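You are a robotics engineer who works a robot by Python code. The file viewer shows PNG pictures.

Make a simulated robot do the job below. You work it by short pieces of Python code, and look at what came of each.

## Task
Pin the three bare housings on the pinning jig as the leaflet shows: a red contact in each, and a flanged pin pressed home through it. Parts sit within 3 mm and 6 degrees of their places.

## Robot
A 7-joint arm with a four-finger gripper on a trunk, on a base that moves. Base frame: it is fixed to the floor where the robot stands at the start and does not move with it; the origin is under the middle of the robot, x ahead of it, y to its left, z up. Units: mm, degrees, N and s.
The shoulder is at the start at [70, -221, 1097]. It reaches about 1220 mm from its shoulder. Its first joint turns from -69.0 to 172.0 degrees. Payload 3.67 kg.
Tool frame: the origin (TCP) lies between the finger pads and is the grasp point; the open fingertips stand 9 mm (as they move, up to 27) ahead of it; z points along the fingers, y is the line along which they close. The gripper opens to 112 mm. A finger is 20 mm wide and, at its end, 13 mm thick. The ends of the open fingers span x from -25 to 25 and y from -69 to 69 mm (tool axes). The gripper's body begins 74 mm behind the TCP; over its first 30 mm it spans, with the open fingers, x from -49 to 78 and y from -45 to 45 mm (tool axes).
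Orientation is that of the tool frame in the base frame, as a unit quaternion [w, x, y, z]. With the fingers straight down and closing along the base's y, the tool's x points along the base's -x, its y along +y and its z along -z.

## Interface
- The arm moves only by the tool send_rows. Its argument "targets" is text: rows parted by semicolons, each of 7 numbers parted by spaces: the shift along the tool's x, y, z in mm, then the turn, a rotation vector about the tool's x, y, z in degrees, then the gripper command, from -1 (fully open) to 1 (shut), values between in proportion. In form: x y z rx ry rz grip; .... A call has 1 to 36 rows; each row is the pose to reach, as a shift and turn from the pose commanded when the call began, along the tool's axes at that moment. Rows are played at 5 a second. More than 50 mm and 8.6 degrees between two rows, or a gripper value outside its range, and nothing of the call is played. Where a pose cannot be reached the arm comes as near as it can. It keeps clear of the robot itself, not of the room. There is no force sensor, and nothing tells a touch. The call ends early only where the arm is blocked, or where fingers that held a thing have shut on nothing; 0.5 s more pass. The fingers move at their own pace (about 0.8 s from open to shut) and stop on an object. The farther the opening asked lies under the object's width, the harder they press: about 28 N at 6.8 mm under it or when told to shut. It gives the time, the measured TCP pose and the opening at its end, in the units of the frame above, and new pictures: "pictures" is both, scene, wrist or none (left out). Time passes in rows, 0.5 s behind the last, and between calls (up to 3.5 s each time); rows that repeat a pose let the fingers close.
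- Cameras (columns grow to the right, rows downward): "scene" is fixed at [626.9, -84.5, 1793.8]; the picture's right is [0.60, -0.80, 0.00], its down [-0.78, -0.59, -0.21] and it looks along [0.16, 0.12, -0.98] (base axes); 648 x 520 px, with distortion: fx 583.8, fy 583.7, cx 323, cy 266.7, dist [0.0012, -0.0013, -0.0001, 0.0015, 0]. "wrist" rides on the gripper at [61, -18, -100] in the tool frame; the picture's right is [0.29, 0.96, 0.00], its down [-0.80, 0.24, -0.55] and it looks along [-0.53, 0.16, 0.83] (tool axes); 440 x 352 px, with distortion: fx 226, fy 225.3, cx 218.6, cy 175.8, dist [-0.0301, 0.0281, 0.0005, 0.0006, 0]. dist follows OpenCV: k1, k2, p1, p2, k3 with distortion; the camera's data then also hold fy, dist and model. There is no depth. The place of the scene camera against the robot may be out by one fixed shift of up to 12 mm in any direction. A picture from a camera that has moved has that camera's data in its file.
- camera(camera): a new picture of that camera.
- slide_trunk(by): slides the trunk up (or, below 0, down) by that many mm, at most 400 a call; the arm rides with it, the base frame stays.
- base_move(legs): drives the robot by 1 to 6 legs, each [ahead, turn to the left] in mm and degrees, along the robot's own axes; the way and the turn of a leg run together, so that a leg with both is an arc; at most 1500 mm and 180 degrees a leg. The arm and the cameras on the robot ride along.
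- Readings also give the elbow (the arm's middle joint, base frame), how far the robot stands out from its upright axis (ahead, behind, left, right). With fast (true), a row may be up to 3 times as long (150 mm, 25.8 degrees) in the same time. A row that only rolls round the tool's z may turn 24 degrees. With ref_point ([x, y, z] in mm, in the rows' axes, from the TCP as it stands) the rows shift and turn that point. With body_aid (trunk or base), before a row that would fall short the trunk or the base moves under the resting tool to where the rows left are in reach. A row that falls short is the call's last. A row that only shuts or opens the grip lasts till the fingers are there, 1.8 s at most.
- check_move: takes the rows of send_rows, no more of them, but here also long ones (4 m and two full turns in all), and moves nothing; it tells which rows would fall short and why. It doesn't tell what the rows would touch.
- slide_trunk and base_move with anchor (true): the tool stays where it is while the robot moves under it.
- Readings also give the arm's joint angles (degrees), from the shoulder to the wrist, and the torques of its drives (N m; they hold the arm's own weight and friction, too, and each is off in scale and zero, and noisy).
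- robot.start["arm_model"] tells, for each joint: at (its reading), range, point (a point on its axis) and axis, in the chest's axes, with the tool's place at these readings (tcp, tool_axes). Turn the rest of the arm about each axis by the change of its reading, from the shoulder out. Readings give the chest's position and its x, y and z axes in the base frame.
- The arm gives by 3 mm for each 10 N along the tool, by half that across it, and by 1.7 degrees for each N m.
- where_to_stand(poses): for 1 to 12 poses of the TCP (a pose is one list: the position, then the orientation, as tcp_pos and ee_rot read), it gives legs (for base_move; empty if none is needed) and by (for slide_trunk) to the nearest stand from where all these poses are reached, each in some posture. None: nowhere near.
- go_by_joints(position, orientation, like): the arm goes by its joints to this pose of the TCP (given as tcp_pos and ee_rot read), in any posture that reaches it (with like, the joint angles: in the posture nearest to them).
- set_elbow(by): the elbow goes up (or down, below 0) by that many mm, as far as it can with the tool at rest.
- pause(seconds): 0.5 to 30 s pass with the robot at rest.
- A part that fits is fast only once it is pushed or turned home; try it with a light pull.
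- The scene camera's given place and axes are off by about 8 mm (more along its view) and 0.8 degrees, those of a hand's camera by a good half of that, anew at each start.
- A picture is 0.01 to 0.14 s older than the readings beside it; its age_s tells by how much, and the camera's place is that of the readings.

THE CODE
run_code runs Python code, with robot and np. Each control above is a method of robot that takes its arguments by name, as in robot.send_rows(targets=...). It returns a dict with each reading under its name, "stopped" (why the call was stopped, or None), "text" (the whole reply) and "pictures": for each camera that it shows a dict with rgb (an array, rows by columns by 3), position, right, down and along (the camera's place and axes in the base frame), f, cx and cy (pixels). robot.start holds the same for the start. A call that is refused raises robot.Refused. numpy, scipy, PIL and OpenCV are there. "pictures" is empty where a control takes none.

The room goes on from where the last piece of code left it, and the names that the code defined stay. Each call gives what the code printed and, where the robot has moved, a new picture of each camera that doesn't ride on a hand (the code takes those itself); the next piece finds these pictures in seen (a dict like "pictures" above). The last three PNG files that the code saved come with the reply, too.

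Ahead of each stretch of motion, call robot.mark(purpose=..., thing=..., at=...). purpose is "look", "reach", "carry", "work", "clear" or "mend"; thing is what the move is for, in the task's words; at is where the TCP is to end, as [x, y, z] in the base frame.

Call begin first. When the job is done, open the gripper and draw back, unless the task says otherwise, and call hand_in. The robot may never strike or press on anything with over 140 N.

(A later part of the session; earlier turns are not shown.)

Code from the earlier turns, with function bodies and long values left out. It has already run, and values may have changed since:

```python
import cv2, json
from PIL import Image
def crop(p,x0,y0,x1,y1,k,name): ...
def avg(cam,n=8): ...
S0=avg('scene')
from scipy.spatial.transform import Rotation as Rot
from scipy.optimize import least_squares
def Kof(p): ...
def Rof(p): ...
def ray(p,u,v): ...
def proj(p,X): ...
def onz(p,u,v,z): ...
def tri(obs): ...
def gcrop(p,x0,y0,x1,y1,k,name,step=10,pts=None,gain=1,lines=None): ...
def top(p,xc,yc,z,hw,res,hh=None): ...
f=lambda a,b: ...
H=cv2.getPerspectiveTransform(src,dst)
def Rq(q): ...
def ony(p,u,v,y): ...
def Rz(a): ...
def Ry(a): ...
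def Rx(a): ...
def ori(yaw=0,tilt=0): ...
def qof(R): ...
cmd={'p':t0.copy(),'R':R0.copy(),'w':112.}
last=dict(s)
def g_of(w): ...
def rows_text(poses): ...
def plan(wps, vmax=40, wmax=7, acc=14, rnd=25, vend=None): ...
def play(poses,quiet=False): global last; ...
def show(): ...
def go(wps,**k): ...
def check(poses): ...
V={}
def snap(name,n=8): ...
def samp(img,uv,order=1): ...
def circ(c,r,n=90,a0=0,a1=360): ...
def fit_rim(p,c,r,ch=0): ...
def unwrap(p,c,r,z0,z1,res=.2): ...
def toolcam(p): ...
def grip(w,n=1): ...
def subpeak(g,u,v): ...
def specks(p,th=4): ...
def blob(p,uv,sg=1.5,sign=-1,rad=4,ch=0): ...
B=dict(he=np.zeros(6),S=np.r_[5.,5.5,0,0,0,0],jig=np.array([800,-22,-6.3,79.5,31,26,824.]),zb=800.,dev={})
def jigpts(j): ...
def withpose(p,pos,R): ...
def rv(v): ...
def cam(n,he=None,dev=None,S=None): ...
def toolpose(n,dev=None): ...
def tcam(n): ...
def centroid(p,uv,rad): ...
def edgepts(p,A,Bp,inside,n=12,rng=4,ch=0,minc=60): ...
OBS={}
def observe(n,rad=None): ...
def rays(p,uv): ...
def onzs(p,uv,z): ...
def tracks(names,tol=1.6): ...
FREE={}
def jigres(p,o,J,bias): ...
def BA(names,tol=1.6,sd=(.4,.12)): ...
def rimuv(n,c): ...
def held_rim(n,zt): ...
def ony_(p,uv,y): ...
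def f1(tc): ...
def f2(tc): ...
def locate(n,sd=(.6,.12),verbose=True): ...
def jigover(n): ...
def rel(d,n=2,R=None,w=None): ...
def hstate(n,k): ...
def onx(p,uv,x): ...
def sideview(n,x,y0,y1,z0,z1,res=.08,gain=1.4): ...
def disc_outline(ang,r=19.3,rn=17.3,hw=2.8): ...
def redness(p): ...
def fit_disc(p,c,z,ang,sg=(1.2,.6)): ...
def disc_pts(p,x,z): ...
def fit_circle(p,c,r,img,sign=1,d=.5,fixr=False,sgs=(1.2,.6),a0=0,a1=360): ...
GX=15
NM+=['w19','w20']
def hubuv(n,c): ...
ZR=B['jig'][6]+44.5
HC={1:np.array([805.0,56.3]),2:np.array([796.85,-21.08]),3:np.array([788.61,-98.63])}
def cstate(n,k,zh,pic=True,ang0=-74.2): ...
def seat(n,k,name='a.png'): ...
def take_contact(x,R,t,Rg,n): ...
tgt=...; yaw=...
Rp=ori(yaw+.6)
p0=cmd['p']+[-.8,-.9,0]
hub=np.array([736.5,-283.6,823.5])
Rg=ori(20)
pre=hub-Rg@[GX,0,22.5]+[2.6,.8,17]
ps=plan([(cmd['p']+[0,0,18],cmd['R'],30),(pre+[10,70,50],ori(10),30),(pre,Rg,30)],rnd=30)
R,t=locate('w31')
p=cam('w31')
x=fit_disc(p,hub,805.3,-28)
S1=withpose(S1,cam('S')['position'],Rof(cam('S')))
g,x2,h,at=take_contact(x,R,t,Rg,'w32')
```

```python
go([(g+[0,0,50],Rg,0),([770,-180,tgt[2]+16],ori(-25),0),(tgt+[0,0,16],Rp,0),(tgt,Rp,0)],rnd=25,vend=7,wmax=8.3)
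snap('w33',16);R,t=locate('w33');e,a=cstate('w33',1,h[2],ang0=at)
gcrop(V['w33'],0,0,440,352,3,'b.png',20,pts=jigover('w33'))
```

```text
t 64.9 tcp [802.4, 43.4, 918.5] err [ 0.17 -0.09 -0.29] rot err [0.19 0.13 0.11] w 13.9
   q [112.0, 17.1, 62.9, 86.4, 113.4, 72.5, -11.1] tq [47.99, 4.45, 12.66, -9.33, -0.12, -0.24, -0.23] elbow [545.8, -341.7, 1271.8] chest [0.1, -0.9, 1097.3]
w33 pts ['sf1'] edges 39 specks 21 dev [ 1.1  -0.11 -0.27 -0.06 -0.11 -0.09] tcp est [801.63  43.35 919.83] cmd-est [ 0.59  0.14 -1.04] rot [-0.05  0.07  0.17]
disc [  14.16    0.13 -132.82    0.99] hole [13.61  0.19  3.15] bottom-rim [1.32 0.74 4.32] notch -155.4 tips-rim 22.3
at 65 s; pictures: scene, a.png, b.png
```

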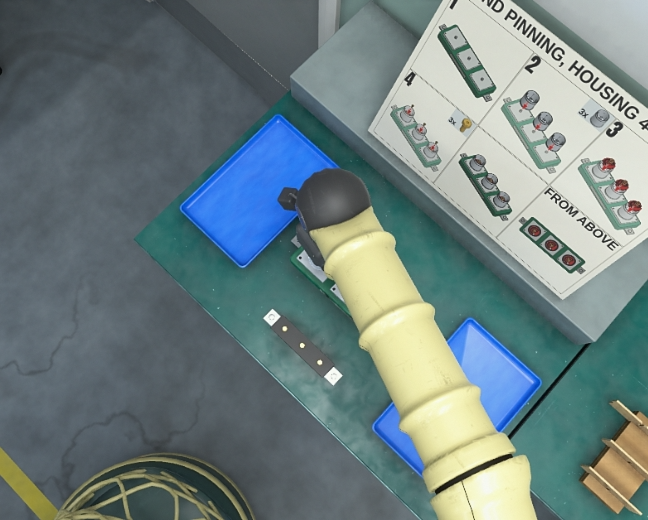

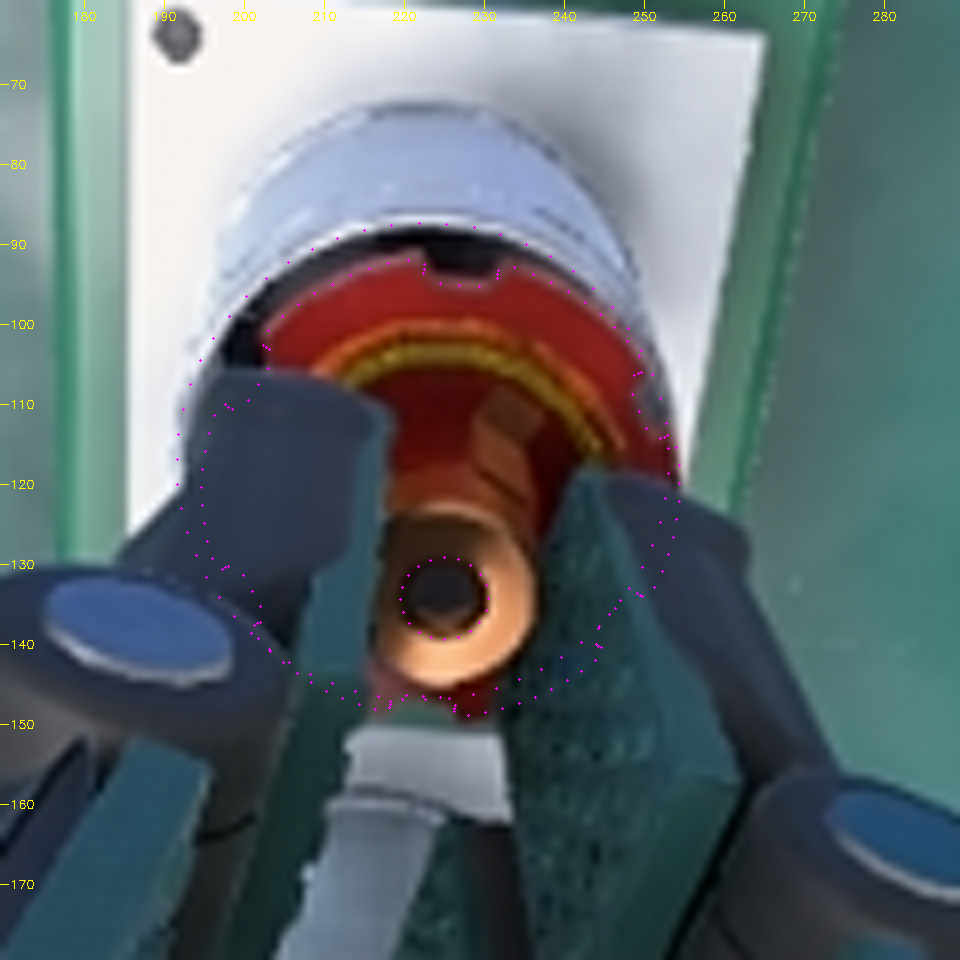

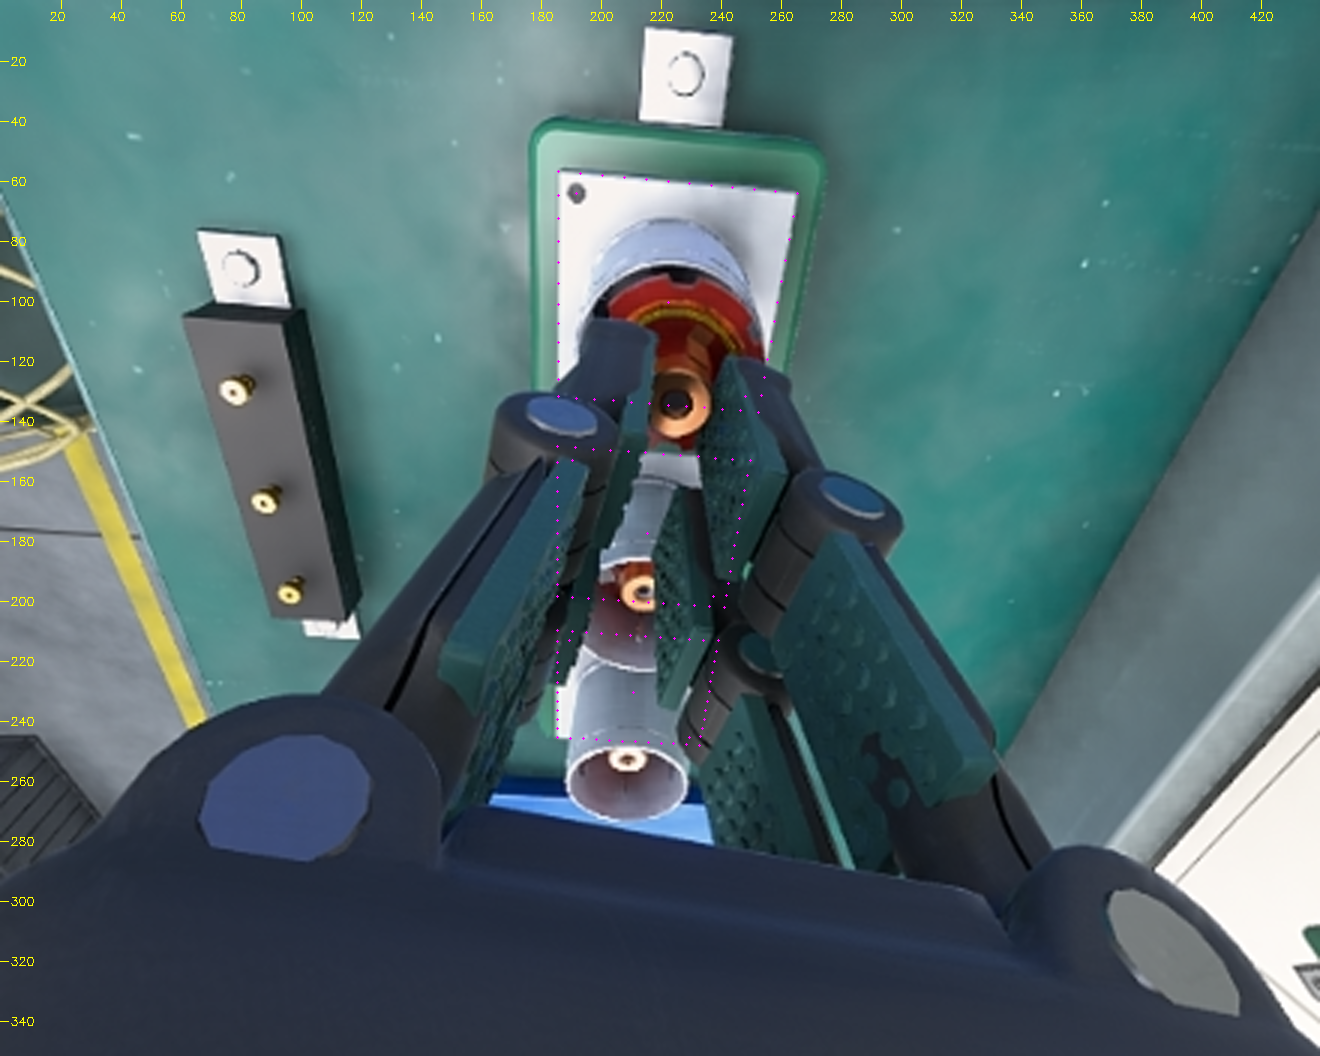

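```python
Rp=ori(yaw-.5)
play(rel([-e[0]*.85,-e[1]*.85,-3],2,R=Rp))
snap('w34',10);locate('w34');e,a=cstate('w34',1,h[2],ang0=at)
if np.hypot(*e[:2])<.9:
    p0=cmd['p']+[-e[0]*.7,-e[1]*.7,0];D=e[2]+16.6
    play([(p0+[0,0,-d*D],Rp,0) for d in(.11,.3,.5,.67,.81,.92,1)])
    snap('w35',10);R,t=locate('w35');cstate('w35',1,h[2],ang0=at);print(t+R@[14.15,.1,h[2]+22]-[*HC[1],ZR])
```

```text
t 65.8 tcp [801.1, 42.1, 916.3] err [-0.   -0.77  0.51] rot err [ 0.16 -0.03  0.04] w 13.9
   q [111.9, 17.2, 62.8, 86.7, 113.3, 72.1, -10.4] tq [46.54, 5.4, 14.22, -11.79, 0.15, -0.28, -0.27] elbow [544.9, -343.4, 1273.0] chest [0.1, -0.9, 1097.3]
w34 pts ['sf1'] edges 40 specks 21 dev [ 0.67  0.48  0.08  0.01 -0.02 -0.05] tcp est [800.21  42.63 916.4 ] cmd-est [ 0.89  0.24 -0.61] rot [-0.01  0.03  0.15]
disc [  14.04    0.16 -132.94    1.  ] hole [13.58  0.15  3.12] bottom-rim [ 0.04 -0.11  0.9 ] notch -155.8 tips-rim 18.8
t 67.4 tcp [798.6, 41.6, 898.4] err [-2.47 -1.34  0.12] rot err [ 0.16 -0.03  0.04] w 13.9
   q [111.0, 17.1, 62.2, 87.0, 112.5, 71.0, -10.1] tq [47.76, 5.99, 12.26, -11.58, 0.13, -0.15, -0.13] elbow [551.1, -344.8, 1262.3] chest [0.2, -0.9, 1097.3]
w35 pts ['sf1'] edges 42 specks 21 dev [ 0.12 -0.16  1.36 -0.01 -0.07 -0.15] tcp est [799.67  42.25 898.27] cmd-est [1.41 0.69 0.01] rot [0.07 0.09 0.15]
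disc [  15.89    1.62 -132.04    0.85] hole [13.57  0.15  3.12] bottom-rim [  1.43   0.86 -17.21] notch -156.6 tips-rim 0.7
[ -0.57  -0.3  -17.21]
at 67 s; pictures: scene, a.png
```

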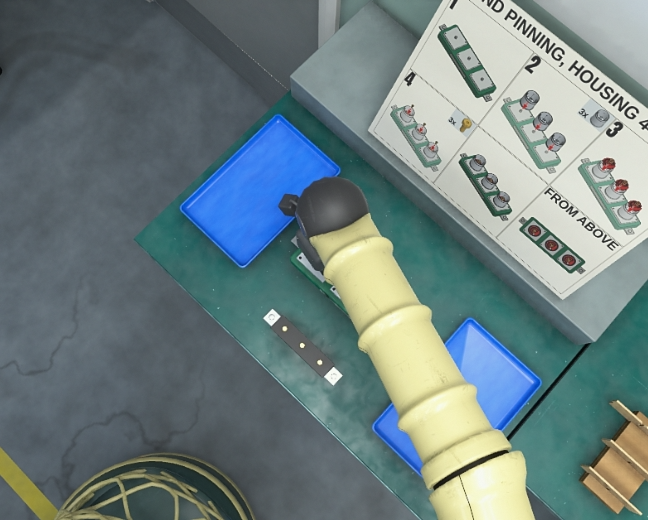

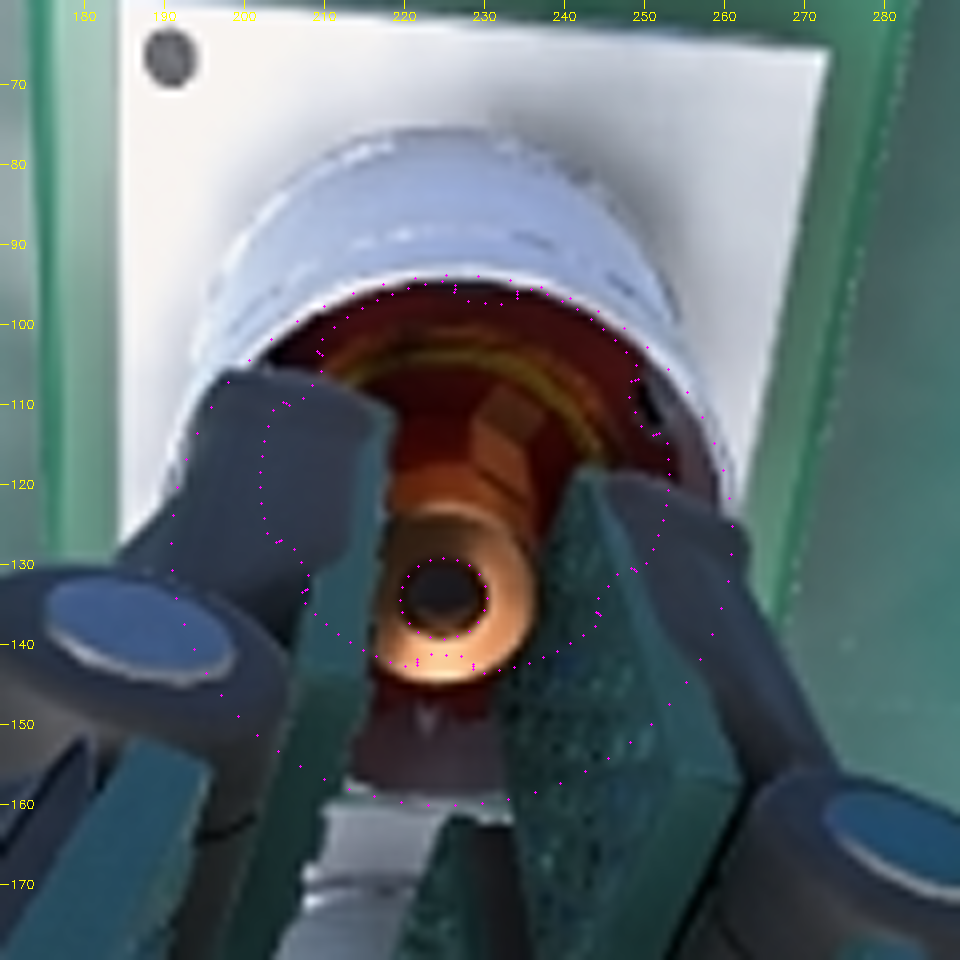

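```python
robot.mark(purpose='clear',thing='third red contact',at=list(cmd['p']+[0,0,20]))
grip(30)
snap('w36',24);locate('w36');seat('w36',1)
NM+=['w22','w25','w26','w28','w30','w31','w33','w36']
def pinuv(n,c):
    p=cam(n);x=fit_circle(p,c,4,p['f32'][...,1]);print(n,x);return (n,proj(p,[x[0],x[1],c[2]])[0])
PIN={1:[672,32.3,824.5],2:[667.8,-7.2,824.5],3:[663.6,-46.8,824.5]}
for k,ns in((1,('w33','w36','S')),(2,('w19','w33','w36','S')),(3,('w19','w33','w36','S'))):
    FREE['p%d'%k]=(np.array(PIN[k]),[pinuv(n,PIN[k]) for n in ns])
BA(NM,1.3,sd=(.7,.08));J=jigpts(B['jig']);ZR=B['jig'][6]+44.5
gcrop(V['w36'],40,100,120,225,10,'b.png')
H2=np.array([[8,0,-8*350],[0,8,-8*500],[0,0,1]])@H
H3=np.array([[3.4,0,-3.4*60],[0,3.4,-3.4*630],[0,0,1]])@H
Image.fromarray(np.hstack([cv2.warpPerspective(S0['rgb'],H2,(1200,850),flags=cv2.INTER_LANCZOS4)[:,450:],cv2.warpPerspective(S0['rgb'],H3,(900,850),flags=cv2.INTER_LANCZOS4)])).save('c.png')
```

```text
t 68.0 tcp [800.4, 41.9, 899.7] err [-0.67 -1.04  1.42] rot err [ 0.16 -0.03  0.04] w 29.7
   q [111.0, 17.1, 62.2, 86.9, 112.5, 71.1, -10.2] tq [45.96, 5.7, 11.99, -11.25, -0.16, -0.43, -0.19] elbow [549.3, -343.8, 1261.4] chest [0.0, -0.9, 1097.3]
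w36 pts ['sf1', 'sf3'] edges 61 specks 19 dev [ 0.53 -0.99  0.47 -0.02 -0.12  0.01] tcp est [799.93  42.21 899.36] cmd-est [ 1.14  0.73 -1.08] rot [0.01 0.1  0.18]
hub top - rim -14.5
w33 [672.22  32.82   3.8 ]
w36 [672.33  32.91   3.8 ]
S [672.32  32.5    3.7 ]
w19 [667.87  -7.55   3.93]
w33 [667.84  -6.88   3.83]
w36 [668.17  -6.68   3.72]
S [667.8   -6.87   3.83]
w19 [663.6  -47.37   4.  ]
w33 [663.68 -46.53   3.83]
w36 [663.64 -46.42   3.85]
S [663.55 -46.56   3.85]
tracks 80 med 0.20125555105414503 out 0.0058505850585058505
he [ 1.32 -0.3   0.27  0.09  0.17 -0.25] [0.26 0.21 0.69 0.03 0.03 0.05]
S [-5.44 13.1  -6.49 -0.39 -0.61  0.17]
jig [796.71 -20.62  -6.06  77.98  30.55  25.97 826.15] [0.26 0.23 0.05 0.08 0.07 0.03 0.73] zb 798.4258349436601 bias [-0.3  -0.11]
w0 [ 0.06  0.06  0.07  0.02 -0.01 -0.01] tcp reading-est [-0.22 -0.18 -0.49] cmd-est [-0.22 -0.18 -0.49]
w1 [-0.66  0.6   0.31  0.02  0.01 -0.01] tcp reading-est [1.13 0.19 0.9 ] cmd-est [ 2.03 -1.01  0.5 ]
w2 [-1.12  0.22 -0.06  0.01  0.08  0.08] tcp reading-est [ 0.45 -0.76 -0.57] cmd-est [0.75 0.34 0.23]
w3 [ 0.2  -0.19  0.09 -0.04 -0.04 -0.  ] tcp reading-est [ 1.46  0.38 -0.28] cmd-est [2.16 1.28 0.42]
w5 [ 0.89  0.25 -0.15 -0.07 -0.06  0.03] tcp reading-est [ 1.1  -0.09  0.47] cmd-est [ 0.7   1.71 -0.83]
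w6 [-0.53  0.3  -0.32  0.01  0.01  0.01] tcp reading-est [ 1.88 -0.49  0.49] cmd-est [2.88 1.61 0.69]
w8 [ 0.6   0.77  0.79 -0.02 -0.    0.02] tcp reading-est [ 0.63 -0.42  0.45] cmd-est [ 1.98  1.87 -1.35]
w11 [ 0.28 -0.32  0.47  0.    0.    0.02] tcp reading-est [-0.24  0.    0.09] cmd-est [0.56 0.8  0.09]
w13 [-0.6  -0.21  0.78  0.01 -0.05 -0.02] tcp reading-est [1.5  0.44 1.21] cmd-est [3.26 2.08 0.24]
w14 [0.22 0.11 0.29 0.03 0.01 0.01] tcp reading-est [ 1.44 -0.11 -1.4 ] cmd-est [ 2.67  1.59 -2.87]
w15 [ 0.11 -0.13 -1.64  0.02 -0.02  0.02] tcp reading-est [ 1.44  0.36 -0.6 ] cmd-est [ 0.84  2.16 -0.3 ]
w16 [-0.17 -0.25  0.8  -0.02  0.01  0.02] tcp reading-est [1.06 0.33 0.06] cmd-est [ 0.36  3.43 -0.24]
w17 [ 0.17 -0.57  0.09 -0.    0.02 -0.01] tcp reading-est [0.46 0.82 0.21] cmd-est [ 1.64  1.27 -0.26]
w18 [-0.08  0.35 -1.34 -0.02 -0.01 -0.01] tcp reading-est [ 0.16 -0.22  1.04] cmd-est [ 1.75  1.95 -3.73]
w19 [-0.06 -0.66  0.14 -0.01  0.01 -0.03] tcp reading-est [ 0.59 -0.62  0.4 ] cmd-est [ 3.49 -0.02  0.8 ]
w20 [-0.34 -0.21 -1.08 -0.1   0.11 -0.  ] tcp reading-est [0.14 0.13 0.18] cmd-est [2.88 1.04 1.78]
w22 [-0.08  0.02  0.21  0.   -0.03  0.03] tcp reading-est [1.88 0.42 0.67] cmd-est [ 1.55  0.6  -0.45]
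w25 [-0.79  0.75 -1.08 -0.05 -0.01 -0.  ] tcp reading-est [ 1.81 -1.17  0.61] cmd-est [ 2.62  0.57 -0.42]
w26 [-0.44  0.68  1.56  0.    0.02 -0.02] tcp reading-est [ 1.   -0.2  -1.27] cmd-est [ 2.38  0.11 -0.87]
w28 [ 1.02  0.41 -0.17 -0.05 -0.02 -0.04] tcp reading-est [ 0.64 -0.14 -0.68] cmd-est [ 3.15  1.53 -0.66]
w30 [ 0.06 -0.03 -0.41 -0.01  0.02  0.02] tcp reading-est [0.   0.32 1.07] cmd-est [ 2.81  0.32 -0.91]
w31 [ 0.59 -1.11 -0.53 -0.    0.02 -0.05] tcp reading-est [ 2.55 -1.52 -1.18] cmd-est [2.34 1.41 1.22]
w33 [ 0.62 -0.24 -0.27 -0.03 -0.07 -0.07] tcp reading-est [ 1.25  0.18 -1.33] cmd-est [ 1.08  0.27 -1.04]
w36 [ 0.02 -1.1   0.54  0.01 -0.09  0.02] tcp reading-est [ 0.97 -0.21  0.27] cmd-est [ 1.65  0.83 -1.14]
h1a [751.86 221.84 845.45] [0.56 0.39 1.1 ]
h1b [763.5  249.37 846.46] [0.56 0.36 1.01]
h2 [816.21 230.32 846.08] [0.45 0.33 0.82]
h3 [889.87 195.43 846.1 ] [0.48 0.33 0.84]
c1 [ 668.88 -254.81  823.86] [0.4  0.36 0.97]
p1 [671.77  32.87 824.31] [0.43 0.34 0.89]
p2 [667.5   -6.85 824.26] [0.32 0.3  0.75]
p3 [663.19 -46.65 824.23] [0.32 0.32 0.76]
at 68 s; pictures: scene, a.png, b.png, c.png
```

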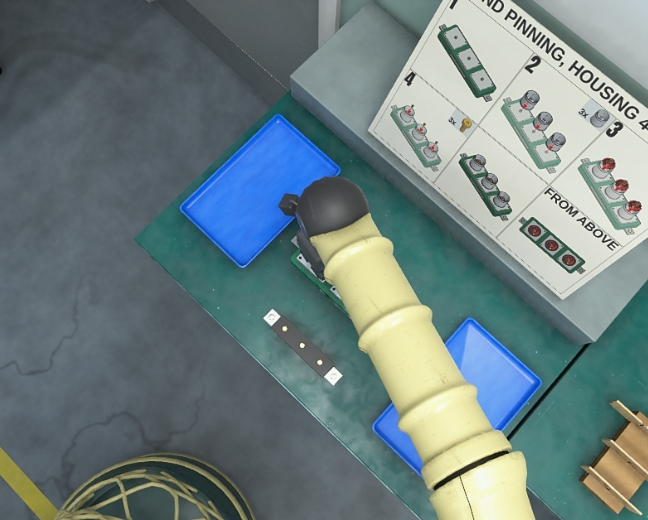

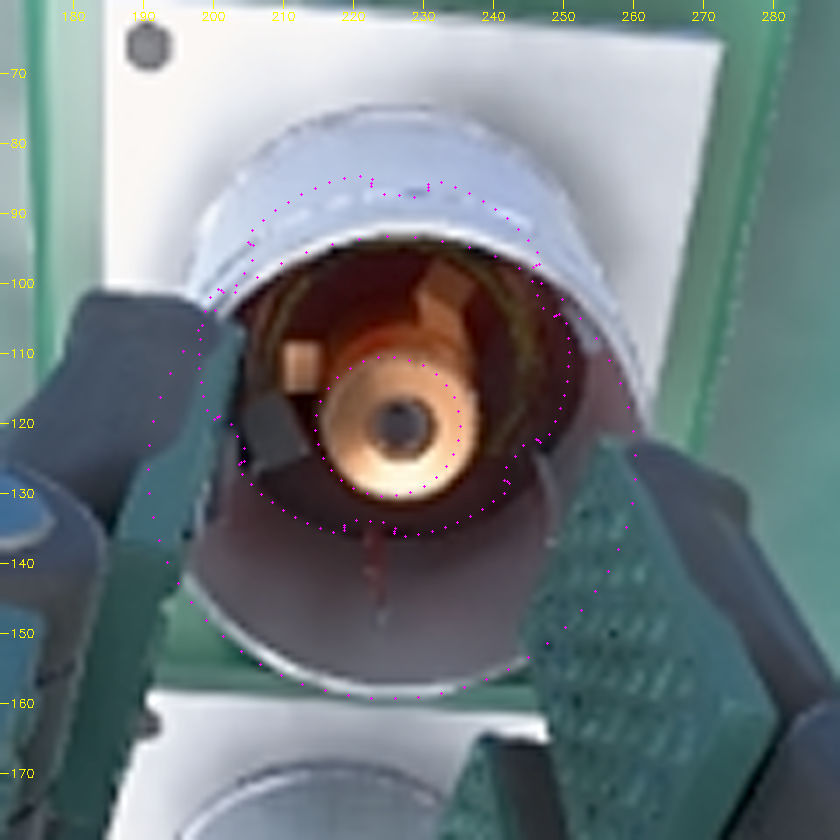

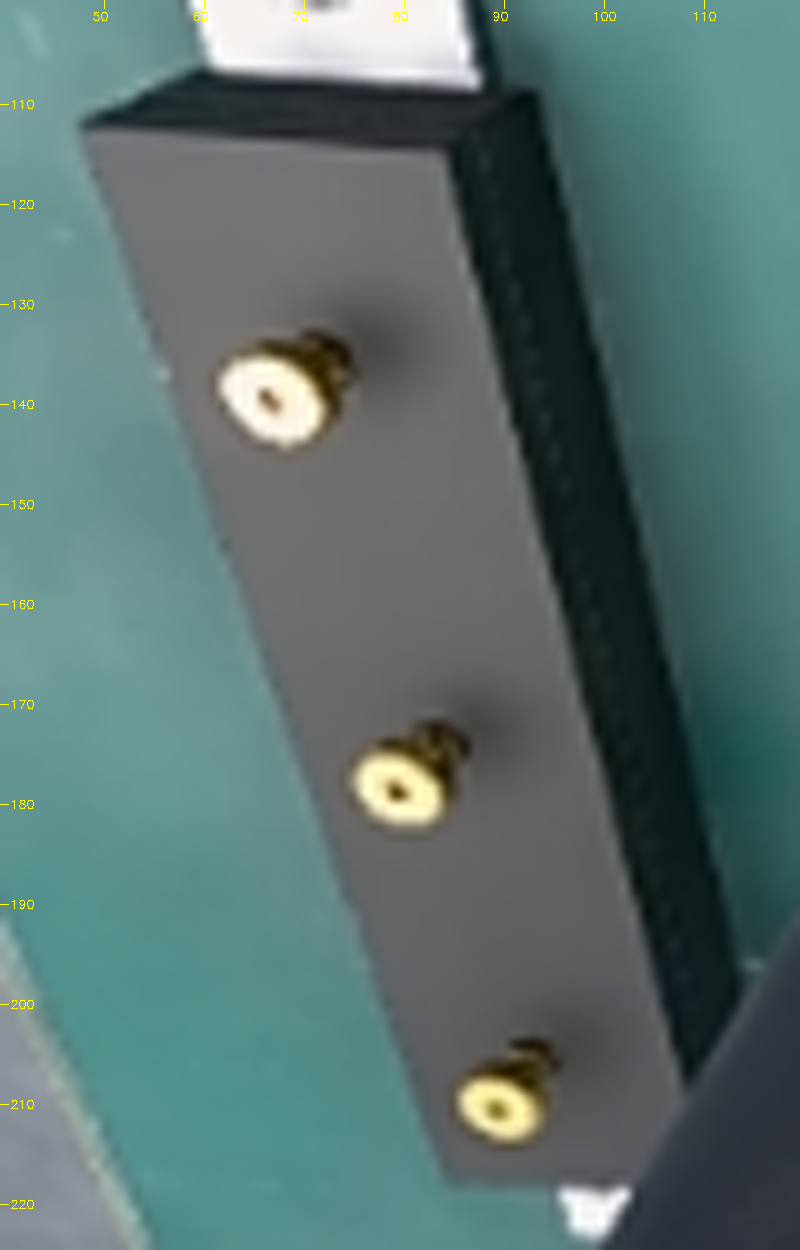

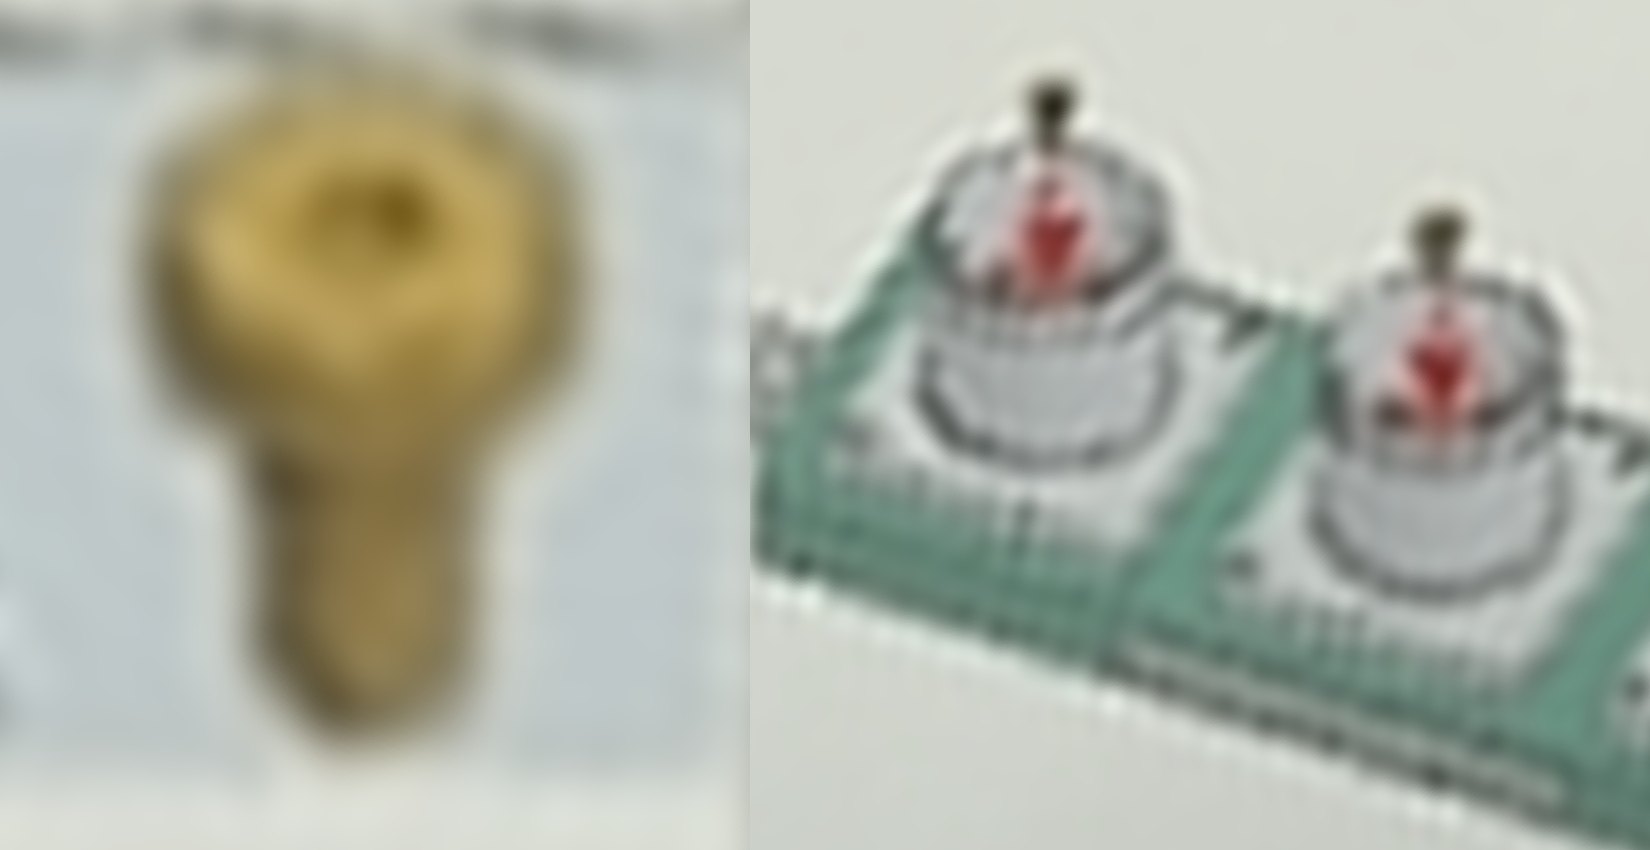

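```python
Sc=cam('S')
print('rack',tri([(cam('w36'),47.8,112.2),(cam('w33'),60.7,104.7),(Sc,269.7,327)]),tri([(cam('w36'),84.6,218),(cam('w19'),376,128.5),(Sc,321.7,377)]))
def brass(p):
    f=p['f32'];return np.clip(f[...,1],0,110)+np.clip(f[...,0],0,160)*.3
for k,ns in((1,['w36']),(2,['w30','w33','w35','w36']),(3,['w25','w28','w29','w30','w33','w35','w36'])):
    ob=[];ob2=[]
    for n in ns:
        if n not in NM: locate(n,verbose=False)
        q=cam(n);r_=fit_rim(q,[*HC[k],ZR],20.7);xx=fit_circle(q,[*HC[k],ZR-11.5],6.7,brass(q));print(k,n,r_,xx)
        ob.append((q,*proj(q,[xx[0],xx[1],ZR-11.5])[0]))
    if len(ob)>1: print('   hub',tri(ob)[0]-[0,0,ZR])
ims=[]
for n,k in(('w36',1),('w19',3),('w19',2)):
    q=cam(n);c=FREE['p%d'%k][0];u,v=proj(q,c-[0,0,2])[0].astype(int)
    ims.append(gcrop(q,u-12,v-12,u+12,v+12,20,None,gain=1.8,pts=np.vstack([proj(q,circ(c-[0,0,z],r,30)) for z,r in((0,4),(2.7,4),(6.5,2.2))])))
Image.fromarray(np.hstack(ims)).save('a.png')
ob=[('w2',(188,235)),('w6',(388,355)),('w26',(533,421)),('w33',(287,198))]
r_=least_squares(lambda X:np.concatenate([proj(Sc,toolpose(n)[1]+toolpose(n)[0]@X)[0]-uv for n,uv in ob]),[90,0,-130]);print('camera box',r_.x,r_.fun)
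```

```text
rack (array([659.35,  54.04, 815.35]), [array([ 0. , -0.3]), array([-0.3,  0. ]), array([0.2, 0. ])]) (array([646.87, -64.84, 815.44]), [array([-0. , -0.4]), array([ 0.9, -0.1]), array([0.5, 0.1])])
1 w36 [805.55  56.73  20.7 ] [805.65  57.21   7.01]
2 w30 [795.96 -20.37  20.7 ] [796.27 -20.3    7.14]
2 w33 [795.69 -20.08  20.73] [794.92 -21.36   5.83]
2 w35 [796.13 -20.    20.83] [794.98 -20.72   5.92]
2 w36 [796.11 -19.97  20.73] [796.51 -20.48   7.08]
   hub [795.61 -20.11 -10.57]
3 w25 [787.75 -97.91  20.65] [787.55 -97.25   7.14]
3 w28 [787.73 -97.73  20.73] [787.74 -97.37   7.06]
3 w29 [787.7  -97.67  20.73] [787.81 -97.32   7.03]
3 w30 [787.61 -97.72  20.64] [787.81 -97.4    7.02]
3 w33 [787.73 -97.56  20.69] [787.81 -97.83   7.25]
3 w35 [787.86 -96.91  20.5 ] [787.44 -98.94   6.68]
3 w36 [787.81 -97.58  20.81] [787.69 -98.78   6.73]
   hub [787.6  -97.   -10.61]
camera box [  67.42  -21.47 -115.97] [-0.34 -0.94  0.73  1.2  -0.54  0.59  1.    0.35]
at 68 s; pictures: a.png
```

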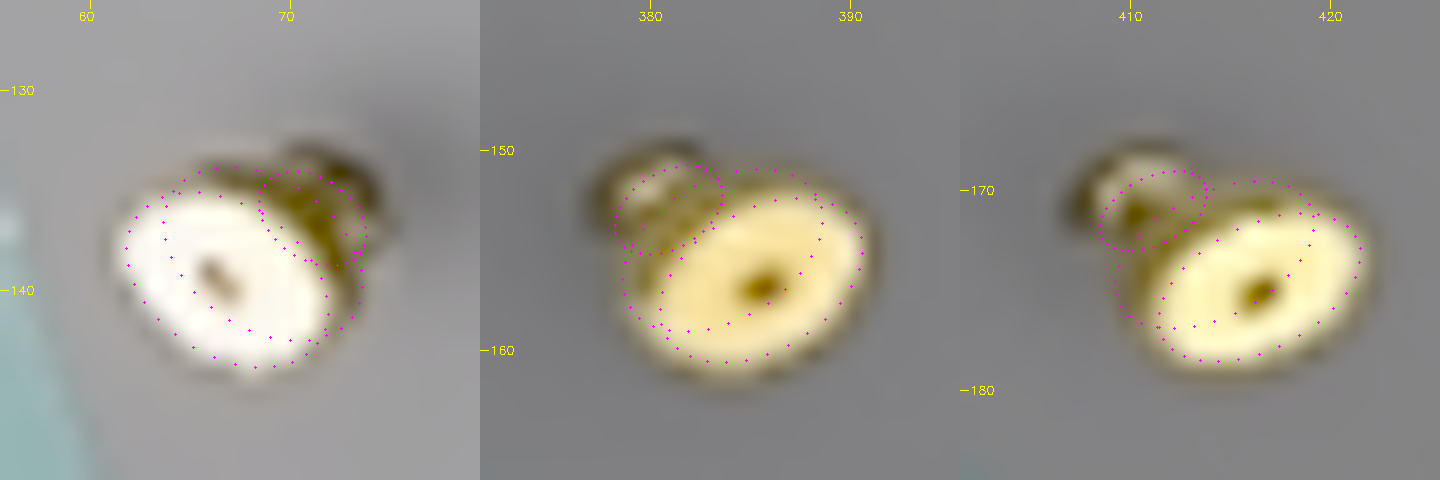

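```python
RP=ori(-25,-35);GP=np.array([22,0,24.7]);HT=2.5
def pinpose(k,off): return FREE['p%d'%k][0]-[0,0,HT/2]-RP@GP+off
pre=pinpose(1,np.array([2.3,1,12]));print(pre)
ps=plan([(cmd['p']+[0,0,22],cmd['R'],30),([730,35,912],ori(-60,-20),26),(pre+[0,0,25],RP,22),(pre,RP,22)],rnd=30,wmax=8.3,vend=8)
check(ps+[(pre-[0,0,12],RP,0),([810,55,885],RP,0),([792,-100,885],RP,0)])
robot.mark(purpose='reach',thing='first flanged pin',at=list(pre-[0,0,12]))
play(ps)
snap('w37',20);R,t=locate('w37');p=cam('w37')
gcrop(p,0,0,440,352,3,'a.png',20,pts=np.vstack([jigover('w37')]+[proj(p,circ(FREE['p%d'%k][0],4.2,20)) for k in(1,2,3)]))
```

```text
[677.56  32.24 867.92]
every row is in reach
t 71.7 tcp [676.0, 32.3, 868.9] err [-1.56  0.06  0.98] rot err [ 0.16  0.25 -0.29] w 21.1
   q [119.8, 12.0, 53.5, 117.5, 74.0, 72.2, -48.7] tq [38.99, 6.31, 10.81, -9.11, -0.85, 0.35, -0.24] elbow [529.5, -299.7, 1333.7] chest [0.1, -0.9, 1097.5]
w37 pts ['sf2'] edges 34 specks 10 dev [-0.89  1.23  1.59 -0.1  -0.01  0.01] tcp est [674.56  33.12 867.91] cmd-est [ 3.   -0.88  0.  ] rot [-0.15  0.06 -0.2 ]
at 72 s; pictures: scene, a.png
```

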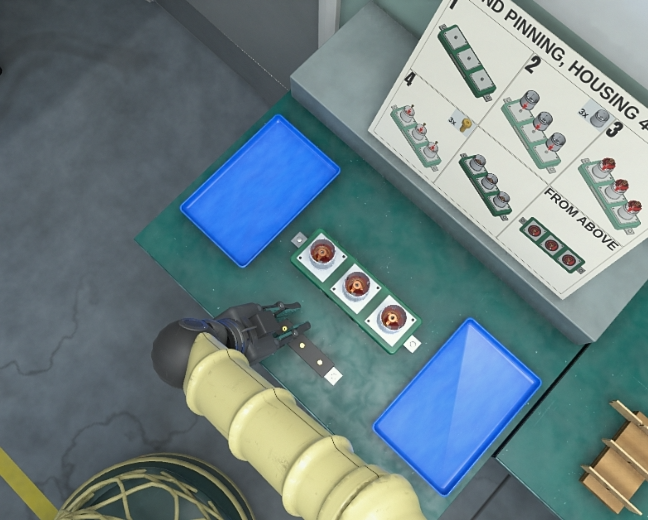

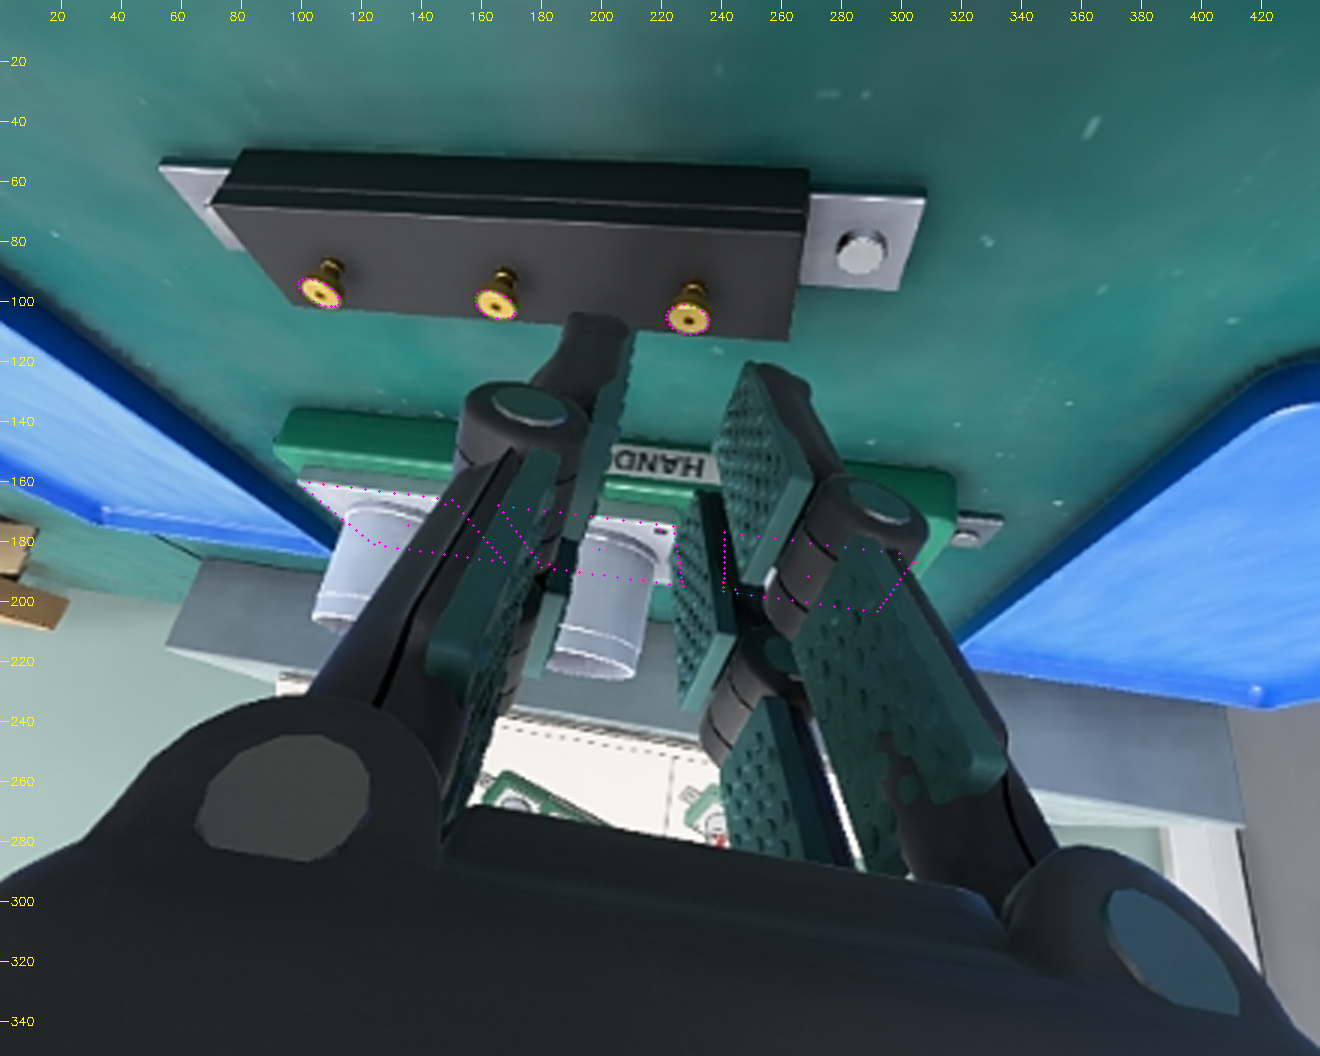

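```python
for k in(1,2,3): FREE['p%d'%k][1].append(pinuv('w37',FREE['p%d'%k][0]))
NM.append('w37')
import io,contextlib
def BAq(*a,**k):
    f=io.StringIO()
    with contextlib.redirect_stdout(f): BA(*a,**k)
    L=f.getvalue().splitlines();print('\n'.join(l for l in L if not l.startswith('w') or l.startswith(a[0][-1])))
BAq(NM,1.3,sd=(.7,.08));J=jigpts(B['jig']);ZR=B['jig'][6]+44.5
R,t=toolpose('w37');q=cam('w37');c=FREE['p1'][0]
print('pin in tool',R.T@(c-[0,0,HT/2]-t))
def padpts(w,xs=(24.5,5),n=20):
    P=[]
    for y in(-w/2,w/2):
        P+=list(np.linspace([xs[0],y,27],[xs[0],y,7],n))+list(np.linspace([xs[0],y,27],[xs[1],y,27],n))
    return np.array(P)
gcrop(q,185,85,275,150,14,'a.png',gain=1.6,pts=np.vstack([proj(q,circ(c-[0,0,z],r,30)) for z,r in((0,4.2),(2.5,4.2),(8.9,2.2))]+[proj(tcam('w37'),padpts(21.1))]))
def scene():
    S1=avg('scene',6);return withpose(S1,cam('S')['position'],Rof(cam('S')))
S1=scene();P=np.vstack([padpts(21.1,n=5),padpts(21.1,(-24.5,-5),5),padpts(21.1+25,(-24.5,-5),5)])
gcrop(S1,255,290,325,350,16,'b.png',gain=1.5,pts=proj(S1,t+P@R.T))
Image.fromarray(top(S1,797,-21,850,125,.2,45)).save('c.png')
```

```text
w37 [671.59  33.14   4.  ]
w37 [667.54  -6.67   3.9 ]
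w37 [663.49 -46.46   3.94]
tracks 83 med 0.2036302804925832 out 0.009114583333333334
he [ 1.24 -0.32 -0.09  0.08  0.17 -0.25] [0.26 0.2  0.65 0.03 0.03 0.05]
S [-5.39 12.31 -6.38 -0.35 -0.62  0.18]
jig [796.79 -20.68  -6.06  77.98  30.51  25.97 826.46] [0.26 0.23 0.05 0.07 0.06 0.03 0.67] zb 798.7603184404736 bias [-0.35 -0.13]
w37 [-0.82  0.94  1.6  -0.04 -0.03  0.03] tcp reading-est [ 1.36 -0.53  0.97] cmd-est [ 2.92 -0.59 -0.01]
h1a [751.96 221.8  845.75] [0.55 0.39 1.07]
h1b [763.58 249.33 846.8 ] [0.55 0.36 0.97]
h2 [816.31 230.27 846.41] [0.45 0.32 0.77]
h3 [889.95 195.39 846.45] [0.48 0.33 0.79]
c1 [ 669.03 -254.8   824.26] [0.39 0.36 0.93]
p1 [671.8   32.83 824.48] [0.3  0.28 0.68]
p2 [667.59  -6.9  824.53] [0.29 0.28 0.68]
p3 [663.38 -46.61 824.55] [0.3  0.29 0.68]
pin in tool [27.75 -1.13 35.14]
at 72 s; pictures: a.png, b.png, c.png
```

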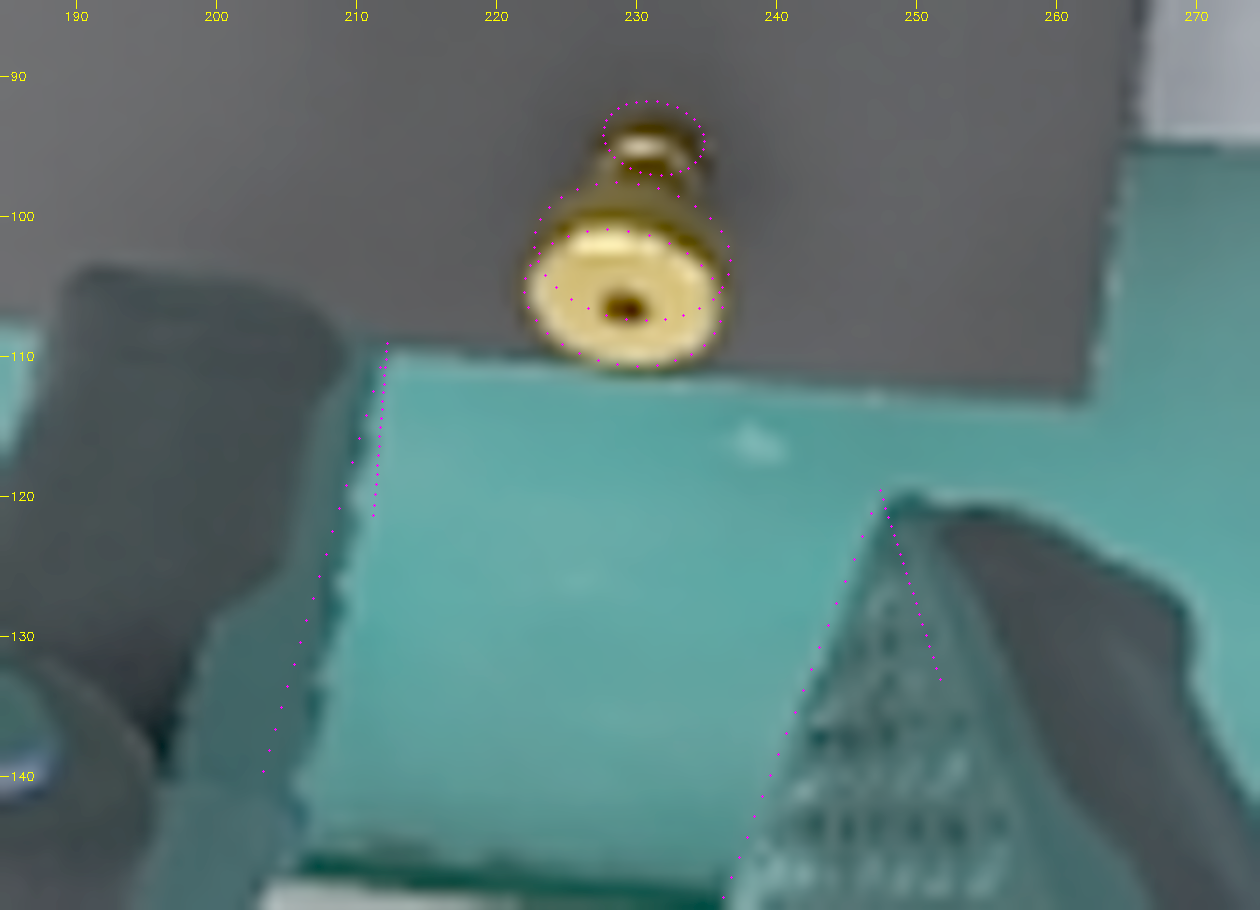

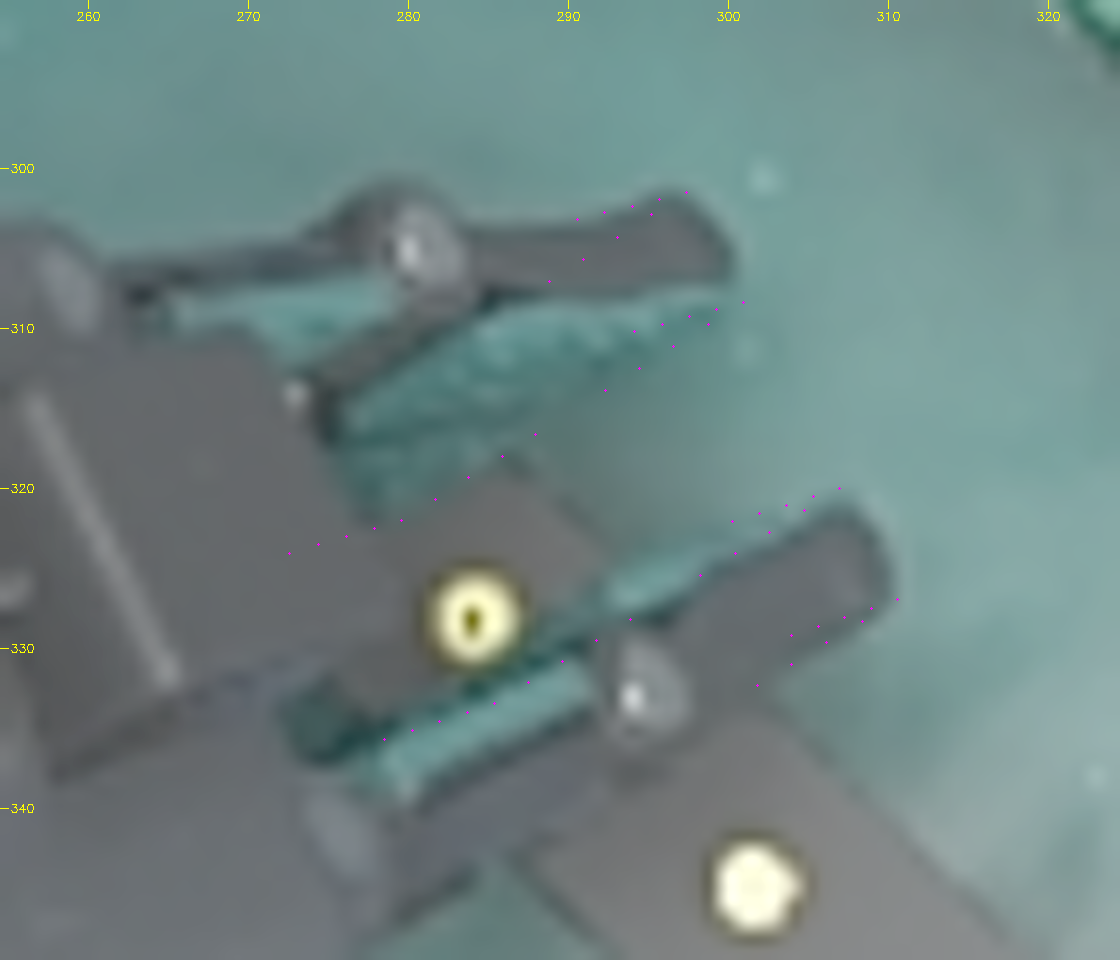

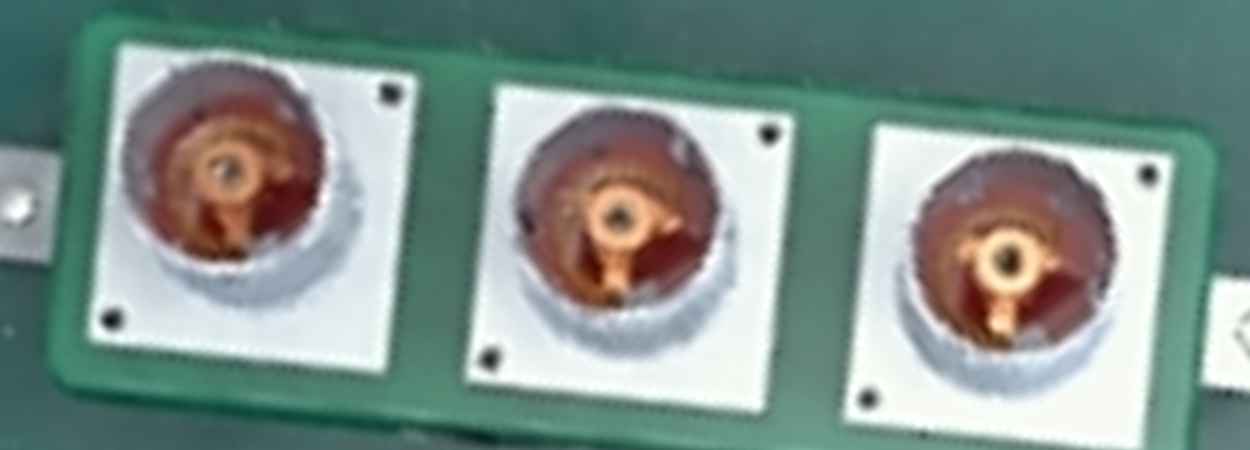

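```python
GP=np.array([21.7,0,24.0])
def locate2(n,pins=(),sd=(1.0,.09),verbose=True):
    locate(n,sd=sd,verbose=False)
    J=jigpts(B['jig']);p=cam(n);X=onzs(p,p['sp'],B['zb']); D=np.linalg.norm(X[:,None,:2]-B['map'][None],axis=2); ok=D.min(1)<1.5
    M=np.c_[B['map'][D.argmin(1)[ok]],np.full(ok.sum(),B['zb'])];U=p['sp'][ok];W=np.full(len(M),.4)
    for k in pins:
        c=FREE['p%d'%k][0];x=fit_circle(p,c,4,p['f32'][...,1])
        if abs(x[2]-3.95)<.3 and np.linalg.norm(x[:2]-c[:2])<2: M=np.vstack([M,c]);U=np.vstack([U,proj(p,[x[0],x[1],c[2]])]);W=np.r_[W,.15]
        else: print('pin',k,'not matched',x)
    def res(d):
        q=cam(n,dev=d);return np.r_[d/np.repeat(sd,3),jigres(q,OBS[n],J,B['bias'][0]),((proj(q,M)-U)/W[:,None]).ravel()]
    r=least_squares(res,B['dev'][n],loss='cauchy',f_scale=2);B['dev'][n]=r.x
    R,t=toolpose(n)
    if verbose: print(n,'pts',[k for k,_ in OBS[n]['pt']],'edges',sum(len(e[2]) for e in OBS[n]['ed']),'marks',len(M),'dev',r.x,'sd',np.sqrt(np.diag(np.linalg.inv(r.jac.T@r.jac)))[:3],'tcp',t,'cmd-est',V[n]['cmd']['p']-t,'rot',Rot.from_matrix(R@V[n]['cmd']['R'].T).as_rotvec(degrees=True))
    return R,t
def pinpic(n,c,name='a.png',L=7.5):
    q=cam(n)
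    return gcrop(q,195,85,265,145,14,name,gain=1.6,pts=np.vstack([proj(q,circ(c-[0,0,z],r,24)) for z,r in((0,4.2),(L,2.2))]+[proj(tcam(n),padpts(V[n]['w'],n=10))]))
d=c-[0,0,HT/2]-R@GP-t;print(d)
g=cmd['p']+d
play([(g-[0,0,d[2]*f],RP,16) for f in(.8,.45,.15,0)])
snap('w38',16);R,t=locate2('w38',(1,2,3));print('pin in tool',R.T@(c-[0,0,HT/2]-t),'need',c-[0,0,HT/2]-R@GP-t)
pinpic('w38',c)
```

```text
[  0.81  -1.65 -12.59]
t 72.7 tcp [677.0, 31.1, 855.1] err [-1.37  0.51 -0.23] rot err [ 0.05  0.27 -0.33] w 15.9
   q [119.0, 11.8, 52.7, 117.5, 72.9, 71.8, -47.9] tq [39.73, 6.07, 9.19, -8.42, -0.87, 0.22, 0.09] elbow [530.8, -298.6, 1327.7] chest [0.0, -0.9, 1097.5]
w38 pts [] edges 22 marks 16 dev [ 0.25  0.76 -0.59 -0.03 -0.01 -0.05] sd [0.08 0.07 0.07] tcp [675.03  30.84 855.44] cmd-est [ 3.34 -0.25 -0.12] rot [-0.09  0.06 -0.2 ]
pin in tool [21.56  0.49 24.23] need [ 0.43  0.34 -0.11]
at 73 s; pictures: scene, a.png
```

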